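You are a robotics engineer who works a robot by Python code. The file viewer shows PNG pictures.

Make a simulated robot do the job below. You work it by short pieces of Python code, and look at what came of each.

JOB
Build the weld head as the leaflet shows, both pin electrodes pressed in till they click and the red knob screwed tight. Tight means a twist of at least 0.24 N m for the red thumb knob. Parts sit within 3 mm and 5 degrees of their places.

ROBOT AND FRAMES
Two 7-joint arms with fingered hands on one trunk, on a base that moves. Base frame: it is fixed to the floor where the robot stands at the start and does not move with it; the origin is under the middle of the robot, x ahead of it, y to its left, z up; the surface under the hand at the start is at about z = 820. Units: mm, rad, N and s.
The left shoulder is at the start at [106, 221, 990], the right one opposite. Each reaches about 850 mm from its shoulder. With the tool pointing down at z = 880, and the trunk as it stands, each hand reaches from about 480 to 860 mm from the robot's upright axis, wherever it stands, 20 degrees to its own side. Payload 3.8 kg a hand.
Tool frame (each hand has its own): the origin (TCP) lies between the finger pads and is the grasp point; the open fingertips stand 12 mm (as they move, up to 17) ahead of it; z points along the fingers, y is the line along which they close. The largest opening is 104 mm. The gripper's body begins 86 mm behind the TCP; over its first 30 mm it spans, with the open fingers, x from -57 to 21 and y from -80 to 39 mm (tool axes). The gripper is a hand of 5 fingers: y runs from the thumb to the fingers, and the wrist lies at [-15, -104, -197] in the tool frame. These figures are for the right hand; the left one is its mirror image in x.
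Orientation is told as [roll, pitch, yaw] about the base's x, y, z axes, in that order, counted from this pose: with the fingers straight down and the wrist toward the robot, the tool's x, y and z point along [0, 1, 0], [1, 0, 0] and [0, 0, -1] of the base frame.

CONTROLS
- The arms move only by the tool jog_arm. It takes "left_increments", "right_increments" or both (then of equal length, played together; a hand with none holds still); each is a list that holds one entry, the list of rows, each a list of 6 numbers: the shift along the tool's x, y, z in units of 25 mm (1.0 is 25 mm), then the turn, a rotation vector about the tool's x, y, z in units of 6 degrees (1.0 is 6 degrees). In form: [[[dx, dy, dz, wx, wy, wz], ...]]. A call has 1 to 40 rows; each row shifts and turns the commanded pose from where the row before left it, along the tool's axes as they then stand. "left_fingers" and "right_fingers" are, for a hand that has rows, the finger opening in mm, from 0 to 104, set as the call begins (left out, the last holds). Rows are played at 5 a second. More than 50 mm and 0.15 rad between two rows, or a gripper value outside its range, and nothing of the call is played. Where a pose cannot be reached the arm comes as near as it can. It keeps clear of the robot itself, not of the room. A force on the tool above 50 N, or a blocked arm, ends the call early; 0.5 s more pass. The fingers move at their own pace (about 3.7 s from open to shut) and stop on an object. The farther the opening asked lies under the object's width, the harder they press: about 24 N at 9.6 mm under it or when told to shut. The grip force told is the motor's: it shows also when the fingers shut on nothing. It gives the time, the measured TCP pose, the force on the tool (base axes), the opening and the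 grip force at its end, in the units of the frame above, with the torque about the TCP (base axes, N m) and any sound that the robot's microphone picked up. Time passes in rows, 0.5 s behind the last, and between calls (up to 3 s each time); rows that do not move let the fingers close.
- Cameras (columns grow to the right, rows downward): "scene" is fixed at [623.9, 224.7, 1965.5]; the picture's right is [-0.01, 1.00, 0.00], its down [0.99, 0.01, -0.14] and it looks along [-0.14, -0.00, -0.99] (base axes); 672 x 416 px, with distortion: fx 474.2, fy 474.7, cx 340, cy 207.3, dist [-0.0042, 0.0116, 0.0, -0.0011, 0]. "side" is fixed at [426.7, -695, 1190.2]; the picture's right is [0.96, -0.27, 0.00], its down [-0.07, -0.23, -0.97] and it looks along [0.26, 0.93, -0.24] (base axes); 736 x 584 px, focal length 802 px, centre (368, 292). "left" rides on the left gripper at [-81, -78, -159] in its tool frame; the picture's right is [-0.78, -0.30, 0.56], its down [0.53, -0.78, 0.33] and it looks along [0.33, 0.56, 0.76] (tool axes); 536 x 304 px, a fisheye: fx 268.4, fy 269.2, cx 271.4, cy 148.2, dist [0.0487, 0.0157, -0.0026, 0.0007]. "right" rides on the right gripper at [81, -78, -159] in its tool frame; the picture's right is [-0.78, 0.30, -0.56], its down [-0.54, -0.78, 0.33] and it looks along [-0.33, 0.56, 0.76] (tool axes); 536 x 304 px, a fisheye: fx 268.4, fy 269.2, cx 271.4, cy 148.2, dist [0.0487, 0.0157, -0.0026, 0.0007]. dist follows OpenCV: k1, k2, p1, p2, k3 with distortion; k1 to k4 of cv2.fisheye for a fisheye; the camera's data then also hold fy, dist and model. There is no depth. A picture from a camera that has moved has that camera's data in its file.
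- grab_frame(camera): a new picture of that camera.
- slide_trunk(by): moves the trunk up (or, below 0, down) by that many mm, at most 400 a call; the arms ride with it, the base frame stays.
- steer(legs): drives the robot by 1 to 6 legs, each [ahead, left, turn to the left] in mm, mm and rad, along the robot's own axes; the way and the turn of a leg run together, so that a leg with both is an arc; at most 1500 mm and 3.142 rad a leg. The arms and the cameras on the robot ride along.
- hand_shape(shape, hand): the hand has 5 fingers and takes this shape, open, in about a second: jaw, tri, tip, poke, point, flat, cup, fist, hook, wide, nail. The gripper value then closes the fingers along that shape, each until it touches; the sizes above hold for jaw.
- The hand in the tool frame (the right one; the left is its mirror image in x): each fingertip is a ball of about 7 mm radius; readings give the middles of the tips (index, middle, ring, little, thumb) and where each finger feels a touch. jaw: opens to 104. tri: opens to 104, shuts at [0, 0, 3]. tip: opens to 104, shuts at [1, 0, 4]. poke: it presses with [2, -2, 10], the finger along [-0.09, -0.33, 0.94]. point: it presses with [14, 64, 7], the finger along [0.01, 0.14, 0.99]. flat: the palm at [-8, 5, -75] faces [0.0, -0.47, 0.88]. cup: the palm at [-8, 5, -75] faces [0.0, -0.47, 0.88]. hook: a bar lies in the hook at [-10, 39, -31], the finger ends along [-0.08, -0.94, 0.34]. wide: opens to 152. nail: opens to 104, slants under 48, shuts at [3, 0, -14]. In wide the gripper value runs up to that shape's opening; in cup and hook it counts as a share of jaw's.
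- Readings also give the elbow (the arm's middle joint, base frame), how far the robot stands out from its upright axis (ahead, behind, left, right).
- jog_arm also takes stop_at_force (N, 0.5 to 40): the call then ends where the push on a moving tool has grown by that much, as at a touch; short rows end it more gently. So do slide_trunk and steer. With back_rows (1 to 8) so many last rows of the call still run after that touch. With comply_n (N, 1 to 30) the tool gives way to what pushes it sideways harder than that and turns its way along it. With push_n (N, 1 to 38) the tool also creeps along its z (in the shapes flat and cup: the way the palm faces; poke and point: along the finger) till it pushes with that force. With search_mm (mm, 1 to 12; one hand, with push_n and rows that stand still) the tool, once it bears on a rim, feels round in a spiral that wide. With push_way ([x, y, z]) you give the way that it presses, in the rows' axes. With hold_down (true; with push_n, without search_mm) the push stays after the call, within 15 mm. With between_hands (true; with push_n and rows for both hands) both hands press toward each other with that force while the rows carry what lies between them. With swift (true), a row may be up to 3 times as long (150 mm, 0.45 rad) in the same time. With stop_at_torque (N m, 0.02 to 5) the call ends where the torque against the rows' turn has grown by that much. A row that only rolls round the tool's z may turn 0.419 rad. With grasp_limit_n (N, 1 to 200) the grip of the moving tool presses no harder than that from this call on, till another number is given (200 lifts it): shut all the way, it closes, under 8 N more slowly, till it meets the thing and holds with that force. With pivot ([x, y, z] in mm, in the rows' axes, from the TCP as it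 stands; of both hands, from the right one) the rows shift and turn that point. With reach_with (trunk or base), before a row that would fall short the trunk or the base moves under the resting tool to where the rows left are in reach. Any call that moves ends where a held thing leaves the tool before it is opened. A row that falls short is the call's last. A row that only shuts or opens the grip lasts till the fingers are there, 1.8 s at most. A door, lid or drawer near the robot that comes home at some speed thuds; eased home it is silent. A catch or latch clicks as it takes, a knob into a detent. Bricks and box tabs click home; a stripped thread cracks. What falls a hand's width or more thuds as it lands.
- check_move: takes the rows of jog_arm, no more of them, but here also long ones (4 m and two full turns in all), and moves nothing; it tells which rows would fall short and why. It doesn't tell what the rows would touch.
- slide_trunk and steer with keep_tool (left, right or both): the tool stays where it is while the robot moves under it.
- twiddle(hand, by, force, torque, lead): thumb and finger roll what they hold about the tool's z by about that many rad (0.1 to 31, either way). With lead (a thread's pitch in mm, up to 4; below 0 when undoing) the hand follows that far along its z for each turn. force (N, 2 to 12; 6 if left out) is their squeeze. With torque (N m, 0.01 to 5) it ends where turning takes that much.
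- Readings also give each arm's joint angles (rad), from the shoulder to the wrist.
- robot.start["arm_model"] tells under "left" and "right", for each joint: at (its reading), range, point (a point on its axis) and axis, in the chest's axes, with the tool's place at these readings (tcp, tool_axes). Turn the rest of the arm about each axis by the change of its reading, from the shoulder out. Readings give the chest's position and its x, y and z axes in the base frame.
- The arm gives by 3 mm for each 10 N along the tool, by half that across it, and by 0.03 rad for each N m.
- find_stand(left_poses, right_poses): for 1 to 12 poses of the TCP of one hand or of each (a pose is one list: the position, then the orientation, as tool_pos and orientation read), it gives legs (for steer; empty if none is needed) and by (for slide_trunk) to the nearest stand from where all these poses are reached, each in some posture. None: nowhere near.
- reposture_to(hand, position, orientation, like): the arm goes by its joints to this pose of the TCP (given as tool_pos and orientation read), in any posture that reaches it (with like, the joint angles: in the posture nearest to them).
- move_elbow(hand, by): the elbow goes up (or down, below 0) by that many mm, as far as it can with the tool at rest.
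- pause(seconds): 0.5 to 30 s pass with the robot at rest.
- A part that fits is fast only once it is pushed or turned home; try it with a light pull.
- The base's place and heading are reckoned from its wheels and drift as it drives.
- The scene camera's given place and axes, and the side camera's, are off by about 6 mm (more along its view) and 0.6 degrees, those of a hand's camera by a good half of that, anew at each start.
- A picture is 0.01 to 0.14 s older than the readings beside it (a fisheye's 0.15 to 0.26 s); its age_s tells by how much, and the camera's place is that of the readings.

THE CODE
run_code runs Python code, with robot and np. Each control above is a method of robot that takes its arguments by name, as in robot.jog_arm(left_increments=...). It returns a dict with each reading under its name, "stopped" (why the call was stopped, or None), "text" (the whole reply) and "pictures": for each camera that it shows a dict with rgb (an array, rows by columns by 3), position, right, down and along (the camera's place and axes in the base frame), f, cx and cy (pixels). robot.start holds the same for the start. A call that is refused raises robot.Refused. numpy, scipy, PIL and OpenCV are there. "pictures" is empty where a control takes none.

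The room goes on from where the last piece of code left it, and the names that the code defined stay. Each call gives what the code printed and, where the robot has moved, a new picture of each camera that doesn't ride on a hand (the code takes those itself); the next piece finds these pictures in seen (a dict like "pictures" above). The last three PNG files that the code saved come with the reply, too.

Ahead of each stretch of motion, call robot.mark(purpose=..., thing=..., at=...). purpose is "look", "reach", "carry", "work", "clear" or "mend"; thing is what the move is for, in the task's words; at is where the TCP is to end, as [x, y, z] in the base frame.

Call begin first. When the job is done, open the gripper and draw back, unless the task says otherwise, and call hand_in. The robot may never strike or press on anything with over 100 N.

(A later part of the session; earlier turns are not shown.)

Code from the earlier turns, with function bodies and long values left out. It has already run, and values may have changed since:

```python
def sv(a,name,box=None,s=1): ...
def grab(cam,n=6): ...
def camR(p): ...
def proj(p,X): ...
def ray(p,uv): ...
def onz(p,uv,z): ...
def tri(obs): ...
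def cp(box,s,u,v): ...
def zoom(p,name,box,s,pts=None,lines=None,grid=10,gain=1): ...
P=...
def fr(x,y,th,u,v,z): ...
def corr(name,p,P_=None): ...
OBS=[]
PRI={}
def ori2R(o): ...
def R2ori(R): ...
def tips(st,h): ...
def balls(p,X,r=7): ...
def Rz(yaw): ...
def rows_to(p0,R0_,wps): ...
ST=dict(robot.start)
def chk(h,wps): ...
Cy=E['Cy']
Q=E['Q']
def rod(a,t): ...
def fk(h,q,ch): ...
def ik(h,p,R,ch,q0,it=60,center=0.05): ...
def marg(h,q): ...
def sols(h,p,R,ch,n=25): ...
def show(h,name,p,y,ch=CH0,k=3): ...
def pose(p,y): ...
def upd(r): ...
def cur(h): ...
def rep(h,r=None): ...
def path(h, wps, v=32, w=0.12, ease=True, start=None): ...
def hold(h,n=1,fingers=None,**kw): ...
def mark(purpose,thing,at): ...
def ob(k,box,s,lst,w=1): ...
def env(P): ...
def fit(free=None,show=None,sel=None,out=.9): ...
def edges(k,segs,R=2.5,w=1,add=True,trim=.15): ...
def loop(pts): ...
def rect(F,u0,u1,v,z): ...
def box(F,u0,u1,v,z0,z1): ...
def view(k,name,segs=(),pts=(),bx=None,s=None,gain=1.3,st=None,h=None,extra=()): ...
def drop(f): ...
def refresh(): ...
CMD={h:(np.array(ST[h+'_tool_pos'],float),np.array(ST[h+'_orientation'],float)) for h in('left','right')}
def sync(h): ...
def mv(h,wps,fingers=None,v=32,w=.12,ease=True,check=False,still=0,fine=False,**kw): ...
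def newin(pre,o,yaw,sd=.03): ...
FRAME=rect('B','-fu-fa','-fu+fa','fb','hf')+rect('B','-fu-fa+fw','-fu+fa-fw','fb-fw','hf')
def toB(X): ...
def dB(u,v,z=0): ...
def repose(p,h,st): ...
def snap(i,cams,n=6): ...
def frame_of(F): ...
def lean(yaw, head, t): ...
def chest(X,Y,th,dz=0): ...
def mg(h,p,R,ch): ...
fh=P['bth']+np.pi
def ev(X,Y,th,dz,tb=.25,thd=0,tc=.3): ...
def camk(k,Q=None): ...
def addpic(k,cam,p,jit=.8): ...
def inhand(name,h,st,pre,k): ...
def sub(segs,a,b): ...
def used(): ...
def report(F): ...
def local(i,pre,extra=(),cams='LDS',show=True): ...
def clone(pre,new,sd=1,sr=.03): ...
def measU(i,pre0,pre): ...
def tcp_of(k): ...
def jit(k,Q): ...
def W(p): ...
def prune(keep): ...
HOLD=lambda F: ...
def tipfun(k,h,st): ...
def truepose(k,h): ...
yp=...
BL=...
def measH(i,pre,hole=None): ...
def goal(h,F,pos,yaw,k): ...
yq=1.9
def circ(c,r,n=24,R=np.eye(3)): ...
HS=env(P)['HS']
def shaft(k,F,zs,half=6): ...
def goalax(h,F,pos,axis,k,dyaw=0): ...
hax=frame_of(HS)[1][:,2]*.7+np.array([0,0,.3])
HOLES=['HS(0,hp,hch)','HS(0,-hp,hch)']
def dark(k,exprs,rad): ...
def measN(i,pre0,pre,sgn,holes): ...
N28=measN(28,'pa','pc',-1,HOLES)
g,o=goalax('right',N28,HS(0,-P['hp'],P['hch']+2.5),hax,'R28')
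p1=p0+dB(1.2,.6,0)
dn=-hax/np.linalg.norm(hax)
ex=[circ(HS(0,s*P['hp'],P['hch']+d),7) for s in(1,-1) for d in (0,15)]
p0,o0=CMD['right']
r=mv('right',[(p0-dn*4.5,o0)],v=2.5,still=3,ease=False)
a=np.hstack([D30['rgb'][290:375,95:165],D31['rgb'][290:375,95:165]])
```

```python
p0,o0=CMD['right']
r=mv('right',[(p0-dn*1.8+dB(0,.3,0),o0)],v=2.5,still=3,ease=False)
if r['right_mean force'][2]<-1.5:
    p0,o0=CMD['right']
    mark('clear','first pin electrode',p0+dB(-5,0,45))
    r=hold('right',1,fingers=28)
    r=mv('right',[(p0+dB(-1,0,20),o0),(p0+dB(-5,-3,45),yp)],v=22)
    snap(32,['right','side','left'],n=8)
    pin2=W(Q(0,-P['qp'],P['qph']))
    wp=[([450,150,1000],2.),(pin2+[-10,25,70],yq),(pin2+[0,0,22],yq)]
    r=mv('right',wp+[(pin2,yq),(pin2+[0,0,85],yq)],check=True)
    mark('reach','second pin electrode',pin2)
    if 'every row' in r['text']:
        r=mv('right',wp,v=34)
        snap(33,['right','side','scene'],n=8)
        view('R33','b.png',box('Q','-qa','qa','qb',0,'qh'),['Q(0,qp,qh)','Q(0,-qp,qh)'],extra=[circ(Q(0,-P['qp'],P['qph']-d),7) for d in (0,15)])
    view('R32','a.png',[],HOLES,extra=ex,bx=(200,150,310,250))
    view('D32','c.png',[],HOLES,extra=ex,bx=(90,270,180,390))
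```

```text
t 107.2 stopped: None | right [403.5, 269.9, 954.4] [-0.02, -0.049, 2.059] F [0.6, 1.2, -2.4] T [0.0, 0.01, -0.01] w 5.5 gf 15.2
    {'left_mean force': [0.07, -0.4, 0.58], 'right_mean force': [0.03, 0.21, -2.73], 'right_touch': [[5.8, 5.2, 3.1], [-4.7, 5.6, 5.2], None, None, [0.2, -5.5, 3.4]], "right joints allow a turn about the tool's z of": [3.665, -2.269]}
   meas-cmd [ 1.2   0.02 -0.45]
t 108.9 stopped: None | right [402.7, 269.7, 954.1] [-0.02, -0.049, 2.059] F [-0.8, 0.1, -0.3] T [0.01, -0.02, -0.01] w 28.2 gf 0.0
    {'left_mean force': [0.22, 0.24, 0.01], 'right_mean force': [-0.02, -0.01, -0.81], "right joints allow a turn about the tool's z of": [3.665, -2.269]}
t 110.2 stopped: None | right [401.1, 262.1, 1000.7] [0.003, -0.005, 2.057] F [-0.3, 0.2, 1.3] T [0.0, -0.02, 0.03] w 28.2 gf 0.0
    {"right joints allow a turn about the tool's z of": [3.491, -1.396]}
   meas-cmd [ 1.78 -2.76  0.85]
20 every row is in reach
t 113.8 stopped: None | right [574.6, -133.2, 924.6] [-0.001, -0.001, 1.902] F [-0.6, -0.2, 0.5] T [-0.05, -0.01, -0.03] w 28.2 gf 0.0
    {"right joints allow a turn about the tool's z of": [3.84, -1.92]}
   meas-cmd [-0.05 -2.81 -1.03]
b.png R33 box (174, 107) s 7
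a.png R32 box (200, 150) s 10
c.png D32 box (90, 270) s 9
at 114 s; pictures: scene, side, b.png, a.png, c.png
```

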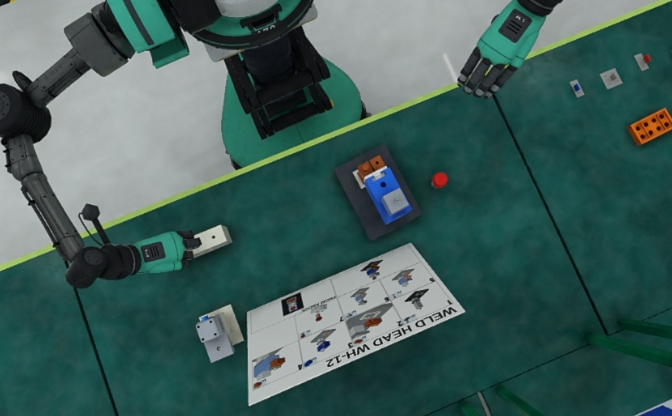

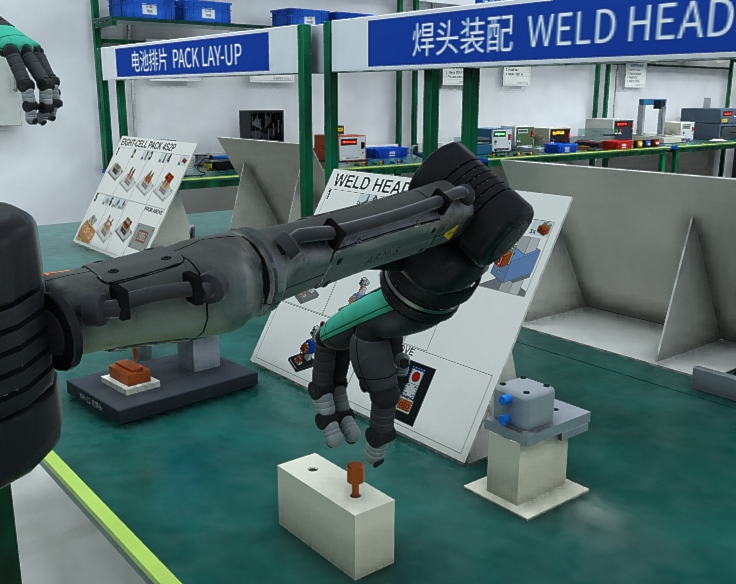

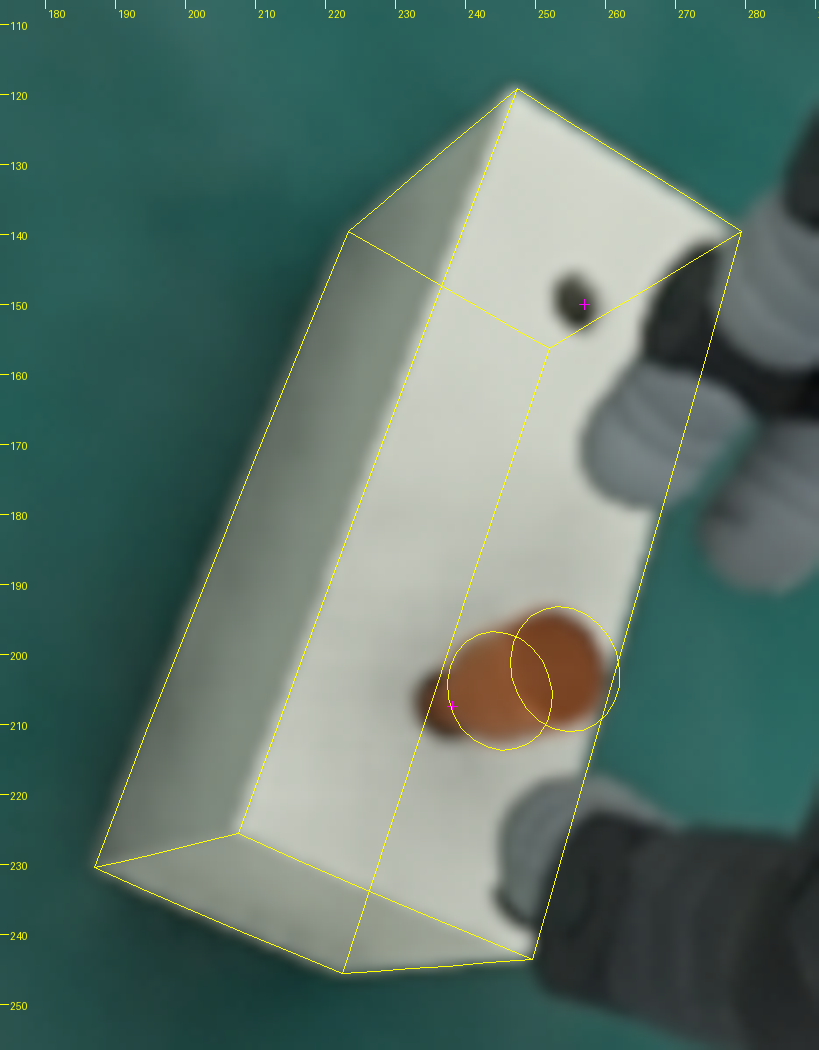

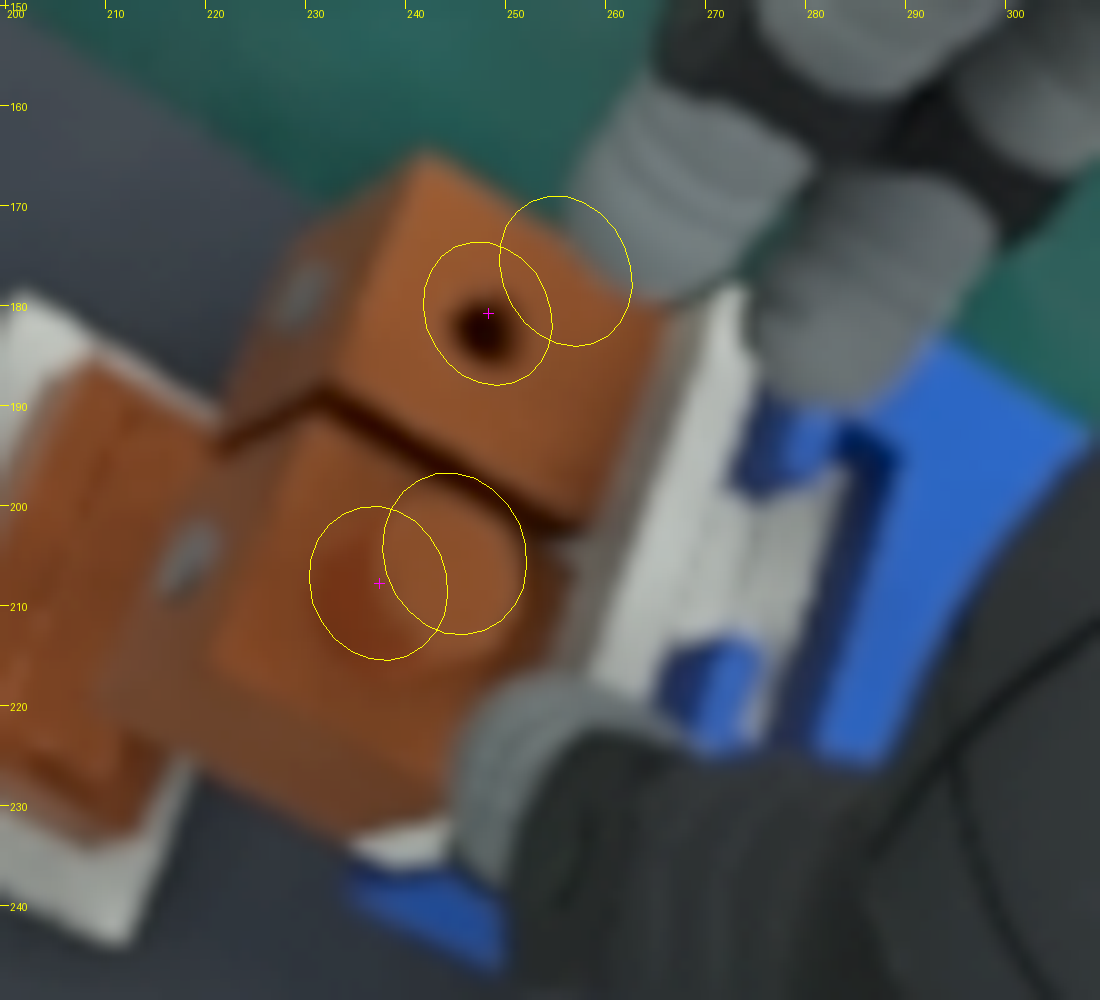

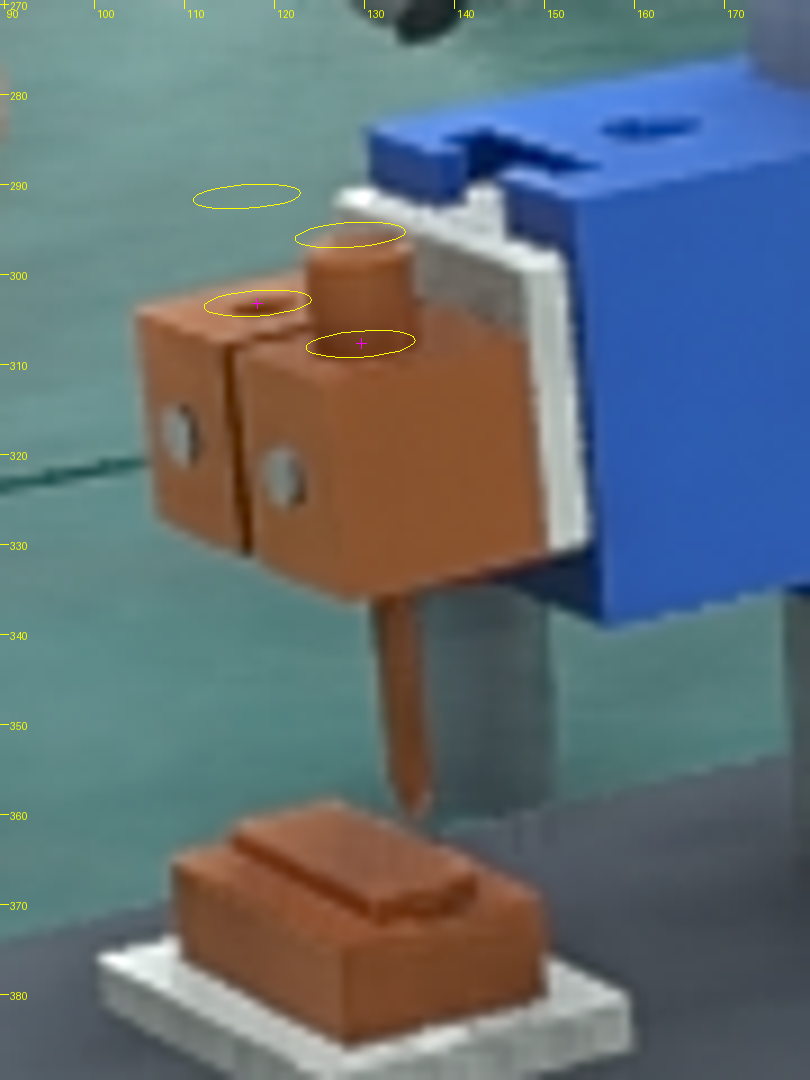

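```python
g=CMD['right'][0]+np.array([-1.17,1.92,-22.])+Rz(yq)@[0.3,-2.,0]
r=mv('right',[(g,yq)],v=10)
r=hold('right',1,fingers=0,grasp_limit_n=15); print(r['right_fingertips'])
T=r.get('right_touch')
if T and T[0] and T[1] and T[4]:
    tgt=W(HS(0,P['hp'],P['hch']+7+76.5))+dB(0,0,0)
    mark('carry','second pin electrode',tgt-[0,0,74])
    o=R2ori(lean(yp,fh,.025))
    r=mv('right',[(g+[0,0,40],yq),(g+[0,0,72],yq)],v=18)
    r=mv('right',[([530,-30,1025],1.93),([420,210,1068],o),(tgt+[0,0,24],o),(tgt,o)],v=32,still=1)
    snap(34,['right','side','left'],n=8)
    newin('pe',[.5,0.5,77],0); 
    clone('pe','pf_'); inhand('N34','right',ST,'pf_','R34')
    for k,n in [('R34','a.png'),('D34','b.png'),('L34','c.png')]: view(k,n,[],HOLES+['N34(0,0,0)','N34(0,0,40)','N34(0,0,pl)'])
```

```text
t 114.9 stopped: None | right [574.6, -131.9, 903.3] [0.001, -0.001, 1.902] F [-0.2, -0.6, -0.8] T [0.01, -0.01, 0.01] w 28.2 gf 0.1
    {"right joints allow a turn about the tool's z of": [3.84, -1.92]}
   meas-cmd [ 0.76 -1.44 -0.33]
t 116.6 stopped: None | right [574.6, -131.7, 903.3] [-0.001, -0.001, 1.902] F [-0.3, 0.6, -0.1] T [0.02, -0.04, -0.02] w 7.4 gf 10.2
    {'left_mean force': [-0.16, -0.07, 0.01], 'right_mean force': [0.05, 0.49, 0.23], 'right_touch': [[4.6, 6.3, 4.2], [-4.4, 7.3, 4.5], None, None, [-0.1, -4.9, 1.7]], "right joints allow a turn about the tool's z of": [3.84, -1.92]}
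[[9.1, 8.2, 3.3], [-9.6, 10.2, 3.9], [-24.8, -6.9, -59.6], [-36.0, -7.6, -66.2], [-0.4, -10.6, 1.7]]
t 118.2 stopped: None | right [573.9, -131.3, 974.2] [-0.001, -0.001, 1.902] F [0.5, 0.2, -0.4] T [-0.02, 0.01, -0.03] w 6.8 gf 10.5
    {'right_touch': [[5.0, 6.1, 3.8], [-4.1, 7.5, 4.2], None, None, [0.1, -5.3, 1.7]], "right joints allow a turn about the tool's z of": [4.014, -1.92]}
   meas-cmd [ 0.06 -0.84 -1.43]
t 122.2 stopped: None | right [387.1, 291.6, 1024.4] [-0.024, -0.003, 2.057] F [-0.4, -0.4, 0.8] T [-0.01, 0.02, 0.02] w 6.9 gf 10.6
    {'right_touch': [[5.1, 5.1, 3.6], [-5.9, 6.5, 4.4], None, None, [-1.2, -6.0, 1.9]], "right joints allow a turn about the tool's z of": [3.142, -1.222]}
   meas-cmd [ 0.64 -2.93 -0.9 ]
a.png R34 box (198, 184) s 12
b.png D34 box (98, 220) s 11
c.png L34 box (301, 62) s 12
at 122 s; pictures: scene, side, a.png, b.png, c.png
```

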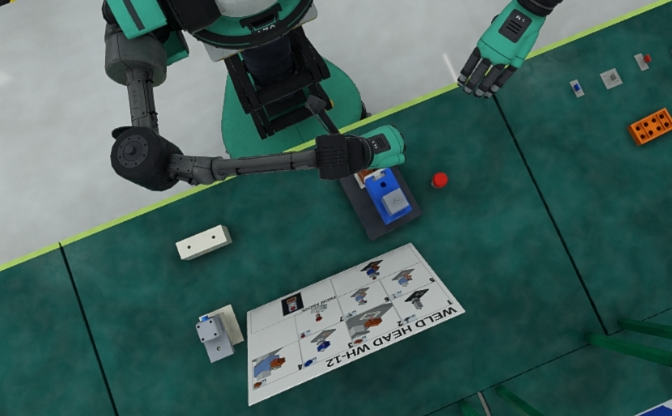

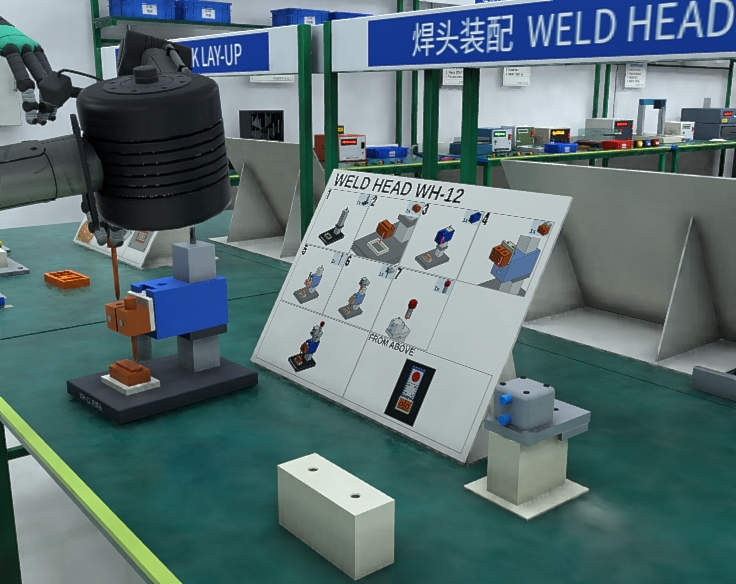

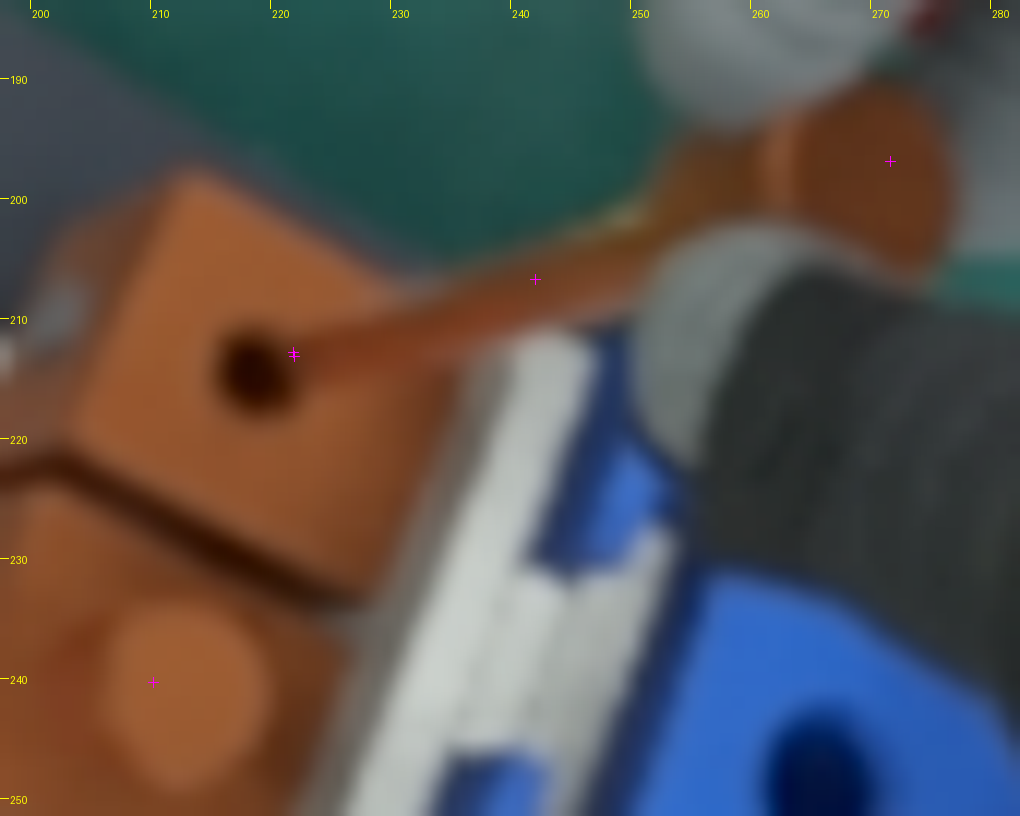

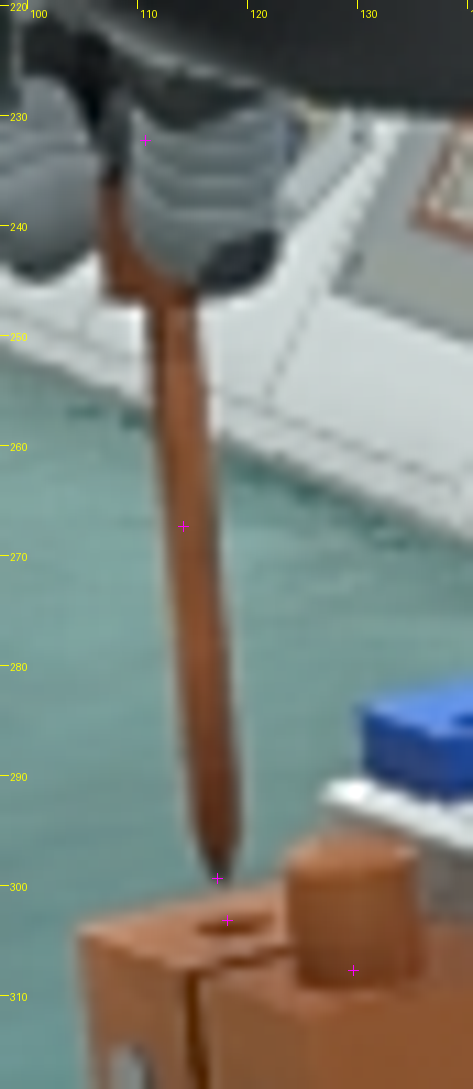

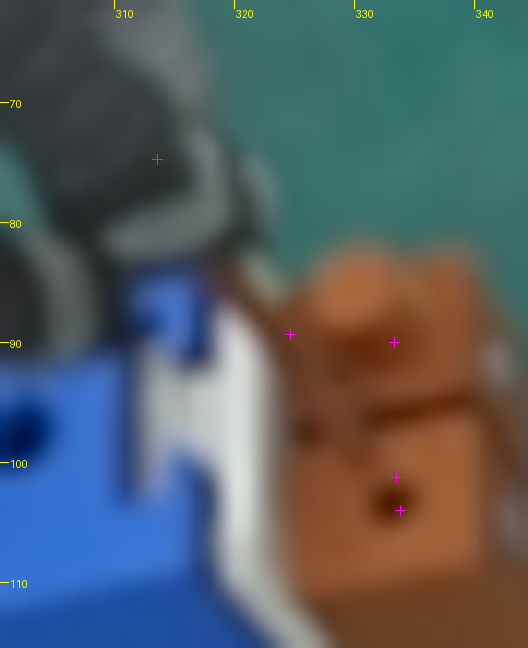

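```python
for a in 'xyz': PRI['pf_'+a]=(P['pf_'+a],2)
ob('R34',(198,184),12,[('HS(0,hp,hch)',259,372),('N34(0,0,pl-1)',873,188),('HS(0,-hp,hch+14)',187,693)])
ob('D34',(98,220),11,[('N34(0,0,0)',218,886),('HS(0,hp,hch)',233,923)],.6)
ob('L34',(301,62),12,[('HS(0,hp,hch)',391,502),('HS(0,-hp,hch+14)',356,285)])
n=np.array([.8,-.6]); e='N34(0,0,46)'; OBS.append(('L34',compile(e,'e','eval'),e,cp((301,62),12,254,308),np.array([n,[0,0]])))
ob('L34',(301,62),12,[('N34(0,0,1)',365,462)],.4)
edges('L34',BL[:2]+BL[3:],R=1.5); shaft('D34','N34',[15,25,35,45,56],4)
local(34,'pf_',cams='RLD',show=False)
edges('R34',[('HS(-hcf,hcw,hch)','HS(5,hcw,hch)'),('US(-uf,-uw,0)','US(-30,-uw,0)'),('US(-uf,-uw,uh)','US(-40,-uw,uh)'),FRAME[3]],R=2.5); shaft('R34','N34',[40,46],3)
local(34,'pf_',cams='RLD')
N34=env(P)['N34']; o,Ro=frame_of(HS); print([Ro.T@(N34(0,0,z)-HS(0,P['hp'],P['hch'])) for z in (0,80)])
```

```text
L34 0.5 0.5 | 0.5 0.7 | 0.7 0.8 | -0.1 -0.4 | 0.3 0.2 | -1.2 -1.1 | 0.5 0.5 |
D34 [(15.0, 0.35, 5.1), (25.0, 0.45, 5.1), (35.0, 0.45, 5.1), (45.0, 0.65, 5.1), (56.0, 0.75, 4.7)]
rms 0.21 {'D34': 0.15, 'L34': 0.24, 'R34': 0.18}

R34 0.6 0.6 | -0.6 -0.6 | -0.8 -0.8 | 0.4 0.3 |
R34 [(40.0, 0.35, 6.3), (46.0, 0.25, 6.5)]
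rms 0.23 {'D34': 0.18, 'L34': 0.24, 'R34': 0.25}
pf_x=1.2±0.5, pf_y=-0.8±0.7, pf_z=79.1±0.8, pf_ath=0.010±0.010, pf_bth=0.022±0.008, pf_cth=0.000±0.030, R34_0=0.1±0.3, R34_1=2.1±0.3, R34_2=1.9±0.6, R34_3=2.4±2.2, R34_4=-2.1±2.0, R34_5=-3.0±2.2, L34_0=-0.6±0.6, L34_1=0.2±0.6, L34_2=-1.1±0.6, L34_3=0.6±1.8, L34_4=0.4±1.9, L34_5=1.8±1.9
[array([-1.02, -1.58,  5.47]), array([ 0.8 , -1.07, 85.47])]
at 122 s; pictures: none, as the robot has not moved
```

```python
g,o=goalax('right',N34,HS(-.3,P['hp']-.4,P['hch']+2),hax,'R34'); print(g-CMD['right'][0],o)
mark('work','second pin electrode',g+dn*70)
r=mv('right',[(g,o),(g+dn*11,o)],v=2,w=.03,stop_at_force=3)
if not r['stopped']:
    r=mv('right',[(g+dn*72,o)],v=4,stop_at_force=10,fingers=0,grasp_limit_n=18)
snap(35,['right','side','left'],n=8)
view('R35','a.png',[],HOLES,extra=ex,bx=(200,150,325,270))
view('D35','b.png',[],HOLES,bx=(90,270,180,390))
```

```text
[-0.6   0.45 -3.46] [-0.04 -0.01  2.06]
t 124.3 stopped: None | right [386.9, 294.2, 1011.0] [-0.035, -0.006, 2.057] F [0.3, 0.3, -0.3] T [0.01, -0.03, -0.02] w 6.9 gf 10.6
    {'right_touch': [[4.2, 5.1, 2.7], [-6.5, 5.1, 3.3], None, None, [-1.1, -6.4, 1.4]], "right joints allow a turn about the tool's z of": [3.142, -1.396]}
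   meas-cmd [ 0.85 -0.88  0.16]
t 128.2 stopped: None | right [389.3, 295.4, 953.8] [-0.045, -0.015, 2.055] F [1.8, 1.0, 6.6] T [0.03, -0.04, 0.0] w 7.0 gf 18.1
    {'right_touch': [[4.7, 4.8, 3.4], [-5.1, 6.3, 7.9], None, None, [-0.6, -6.6, 2.1]], "right joints allow a turn about the tool's z of": [3.316, -1.571], 'heard': 'snap'}
   meas-cmd [ 2.2  -0.24  3.95]
a.png R35 box (200, 150) s 8
b.png D35 box (90, 270) s 9
at 128 s; pictures: scene, side, a.png, b.png
```

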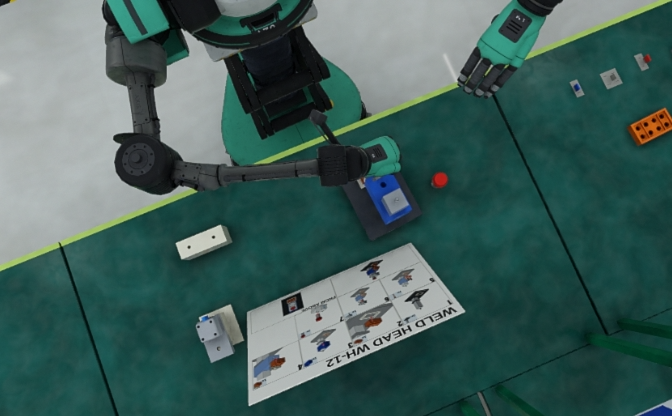

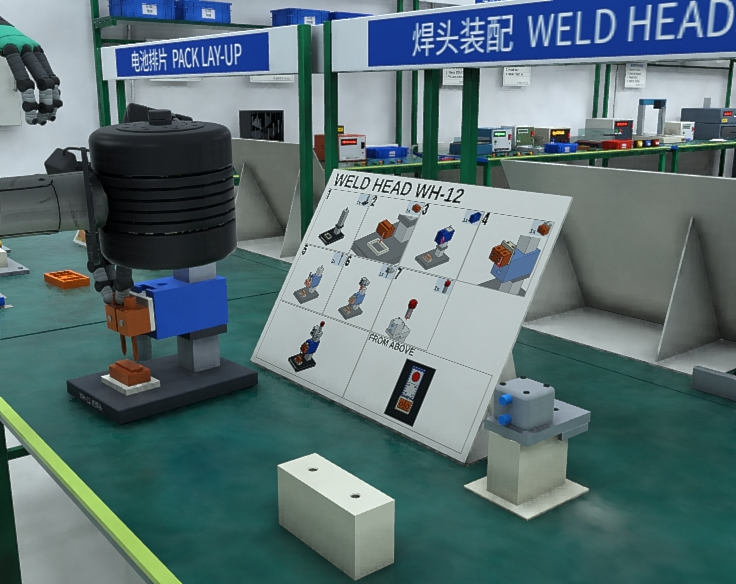

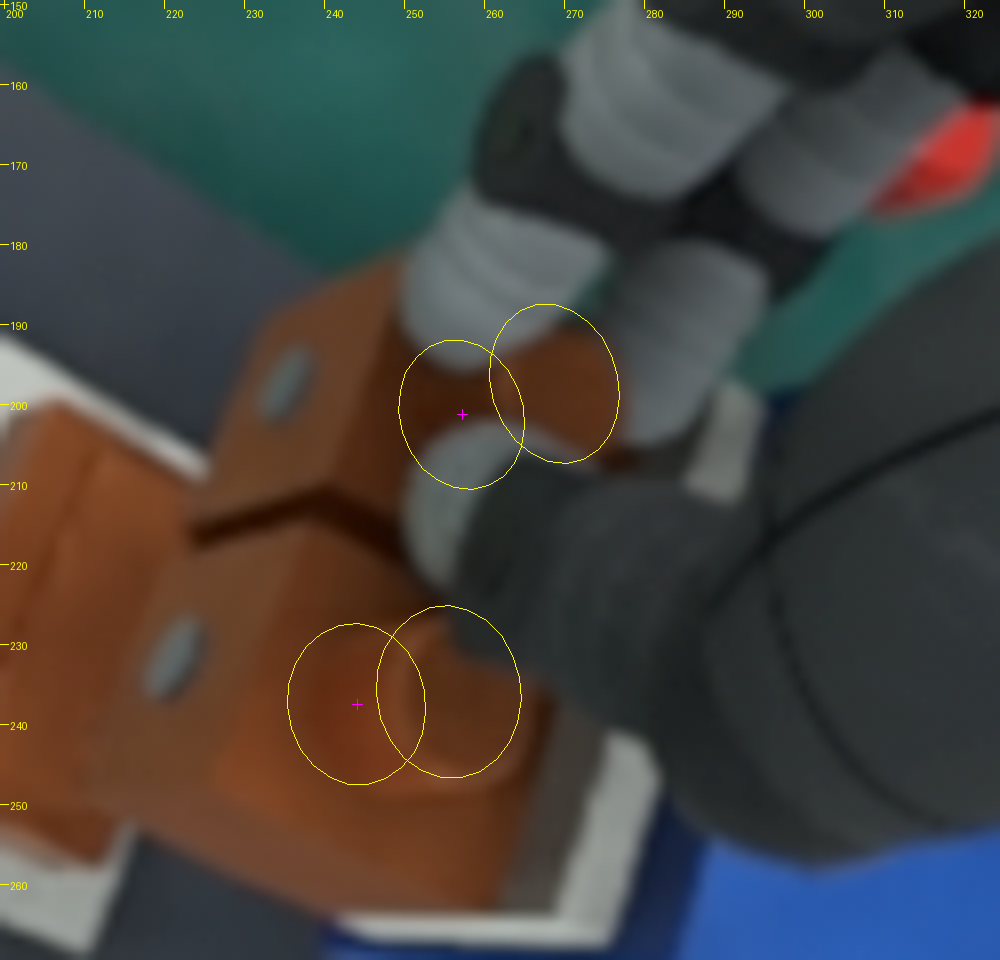

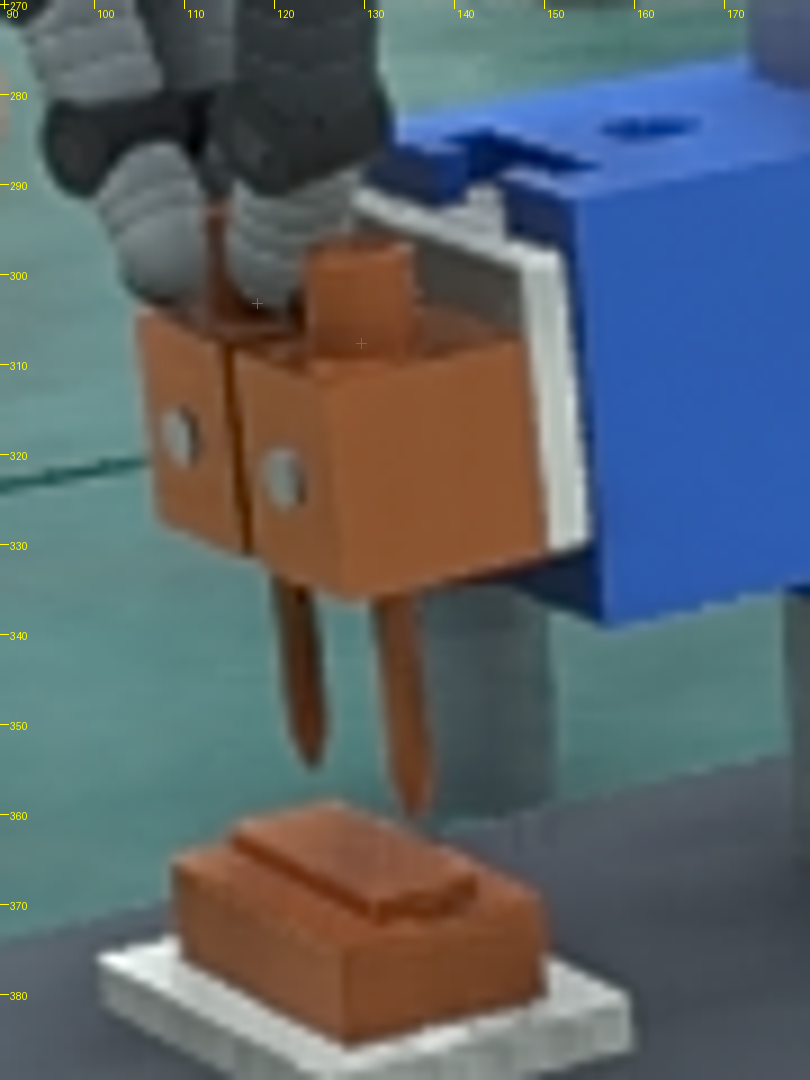

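```python
p0,o0=CMD['right']
mark('work','second pin electrode',p0-dn*5.8)
r=mv('right',[(p0-dn*5.8+dB(.5,0,0),o0)],v=2.5,still=3,ease=False)
if r['right_mean force'][2]<-1.5:
    p0,o0=CMD['right']
    mark('clear','second pin electrode',p0+dB(-5,0,45))
    r=mv('right',[(p0+dB(0,1.5,0),o0)],fingers=19,still=3,ease=False)
    print(r['right_fingertips'])
    if r['right_gripper_force']<2:
        r=mv('right',[(p0+dB(-1,2,20),o0),(p0+dB(-5,-3,45),yp)],v=20)
        snap(36,['right','side','left','scene'],n=8)
        view('R36','a.png',[],HOLES,bx=(190,170,310,280)); view('D36','c.png',[],HOLES,extra=ex,bx=(90,270,180,390))
yc=P['cth']+np.pi/2-P['odth']; oc=R2ori(lean(yc,P['cth']+np.pi,.35)); gc=W(Cy(-44,1,P['chs']-12))
wp=[([500,130,1015],R2ori(lean(2.03,fh,.1))),([680,-45,985],oc),(gc+[-6,-2,36],oc)]
r=mv('right',wp+[(gc,oc),(gc+[0,0,75],oc)],check=True)
```

```text
t 129.9 stopped: None | right [388.3, 295.3, 954.4] [-0.039, -0.011, 2.056] F [1.5, -0.4, -2.2] T [0.0, 0.0, 0.0] w 5.9 gf 17.8
    {'left_mean force': [0.29, 0.09, -0.01], 'right_mean force': [0.38, 0.43, -2.29], 'right_touch': [[5.1, 5.5, 2.7], [-5.2, 6.5, 6.4], None, None, [0.3, -5.5, 3.0]], "right joints allow a turn about the tool's z of": [3.316, -1.571]}
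   meas-cmd [ 0.86 -0.53 -1.25]
t 131.2 stopped: None | right [385.9, 297.7, 955.5] [-0.039, -0.01, 2.058] F [-0.6, 3.5, 0.3] T [-0.01, 0.04, 0.01] w 20.7 gf 0.1
    {'left_mean force': [0.15, 0.17, -0.04], 'right_mean force': [0.31, 1.62, -0.8], 'right_touch': [None, None, None, None, [-1.7, -21.0, 2.8]], "right joints allow a turn about the tool's z of": [3.316, -1.571]}
   meas-cmd [-0.83  0.55 -0.15]
[[8.2, 16.0, 3.8], [-7.8, 15.8, 4.0], [-24.6, -7.3, -57.6], [-36.5, -6.6, -65.0], [0.0, -16.2, 2.8]]
t 132.4 stopped: None | right [383.8, 289.1, 999.9] [-0.003, -0.006, 2.056] F [0.0, -0.5, -0.7] T [0.0, 0.01, -0.01] w 17.7 gf 0.1
    {"right joints allow a turn about the tool's z of": [3.142, -1.396]}
   meas-cmd [-0.66 -1.71 -0.75]
a.png R36 box (190, 170) s 9
c.png D36 box (90, 270) s 9
22 every row is in reach
at 132 s; pictures: scene, side, a.png, c.png
```

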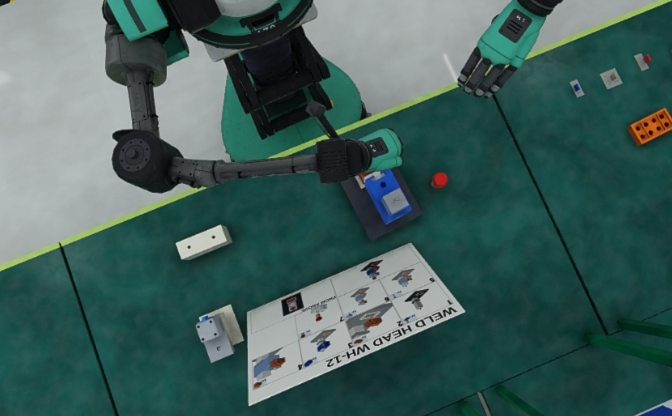

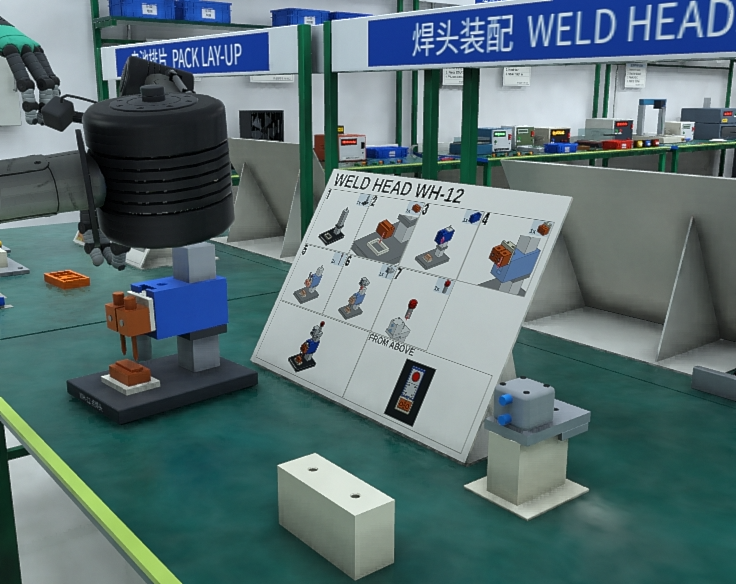

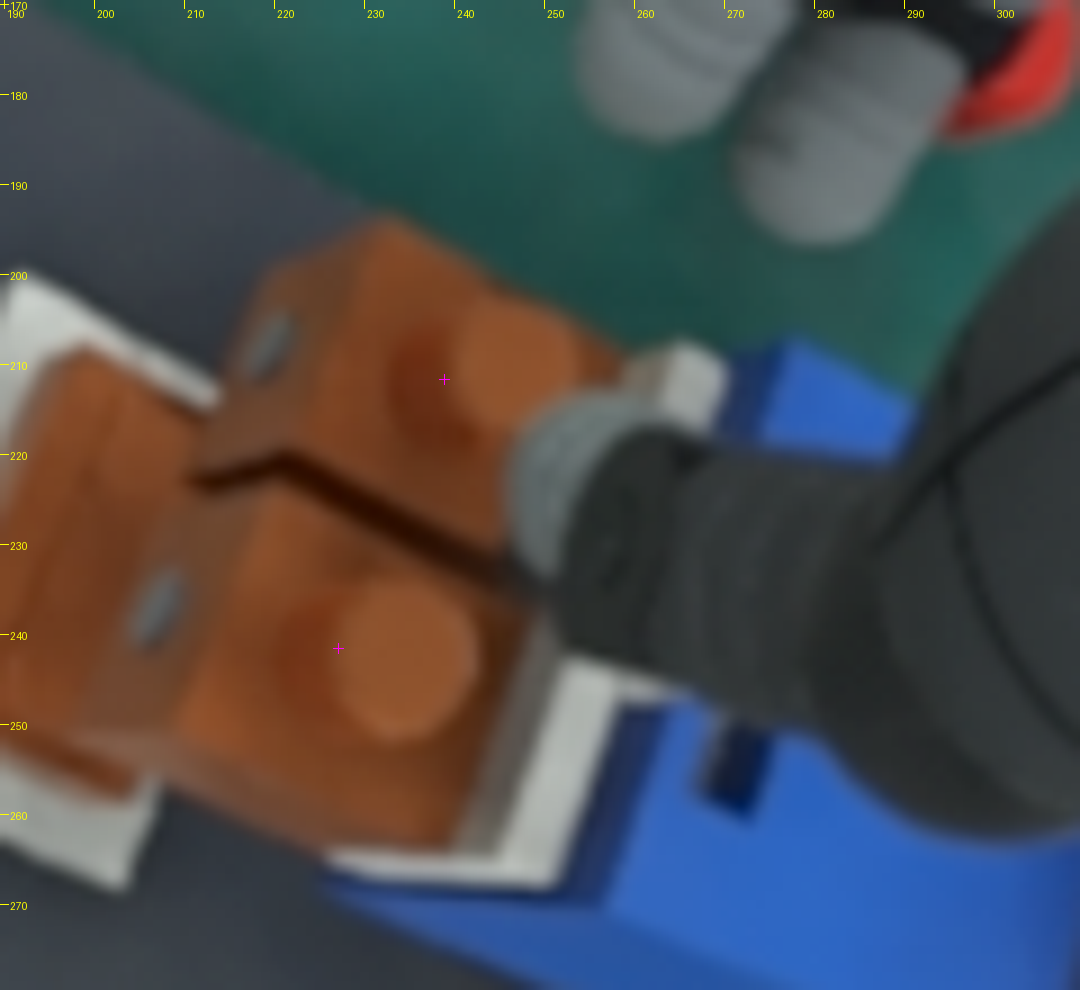

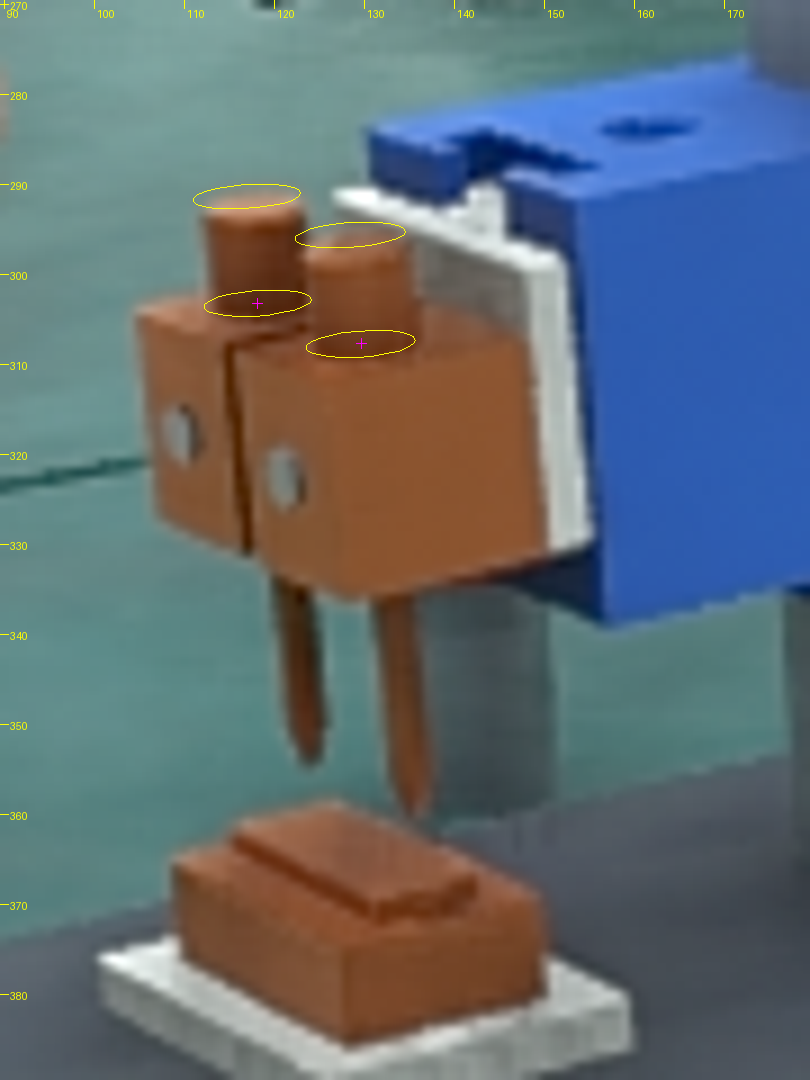

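```python
mark('reach','cylinder bracket',gc)
r=mv('right',wp,fingers=62,v=34); print(r['right_joint angles'])
snap(37,['right','side','scene'],n=8)
P.update(cpt=9.,cbw=20.,cch=9.)
CYL=lambda F:box(F,'-cpf','cpb','cpw','chp-cpt','chp')+box(F,'-cu-cbw','-cu+cbw','cbw','chp','chs')
SCR=lambda F:[f'{F}(-cu+{a}*cs,{b}*cs,chs)' for a in(1,-1) for b in (1,-1)]+[f'{F}(0,0,chp)']
view('R37','a.png',CYL('Cy'),SCR('Cy')); view('D37','b.png',CYL('Cy'),SCR('Cy')); view('D36','c.png',CYL('Cy'),SCR('Cy'))
```

```text
t 136.4 stopped: None | right [751.1, -64.2, 953.1] [-0.345, -0.008, 1.974] F [0.3, -0.1, -0.3] T [0.02, 0.01, -0.02] w 64.1 gf 0.1
    {"right joints allow a turn about the tool's z of": [4.363, -0.349]}
   meas-cmd [-0.26  1.   -1.42]
[1.7, 0.881, -1.309, 0.812, 2.072, -1.429, -1.737]
a.png R37 box (161, 151) s 9
b.png D37 box (472, 361) s 8
c.png D36 box (472, 361) s 8
at 136 s; pictures: scene, side, a.png, b.png, c.png
```

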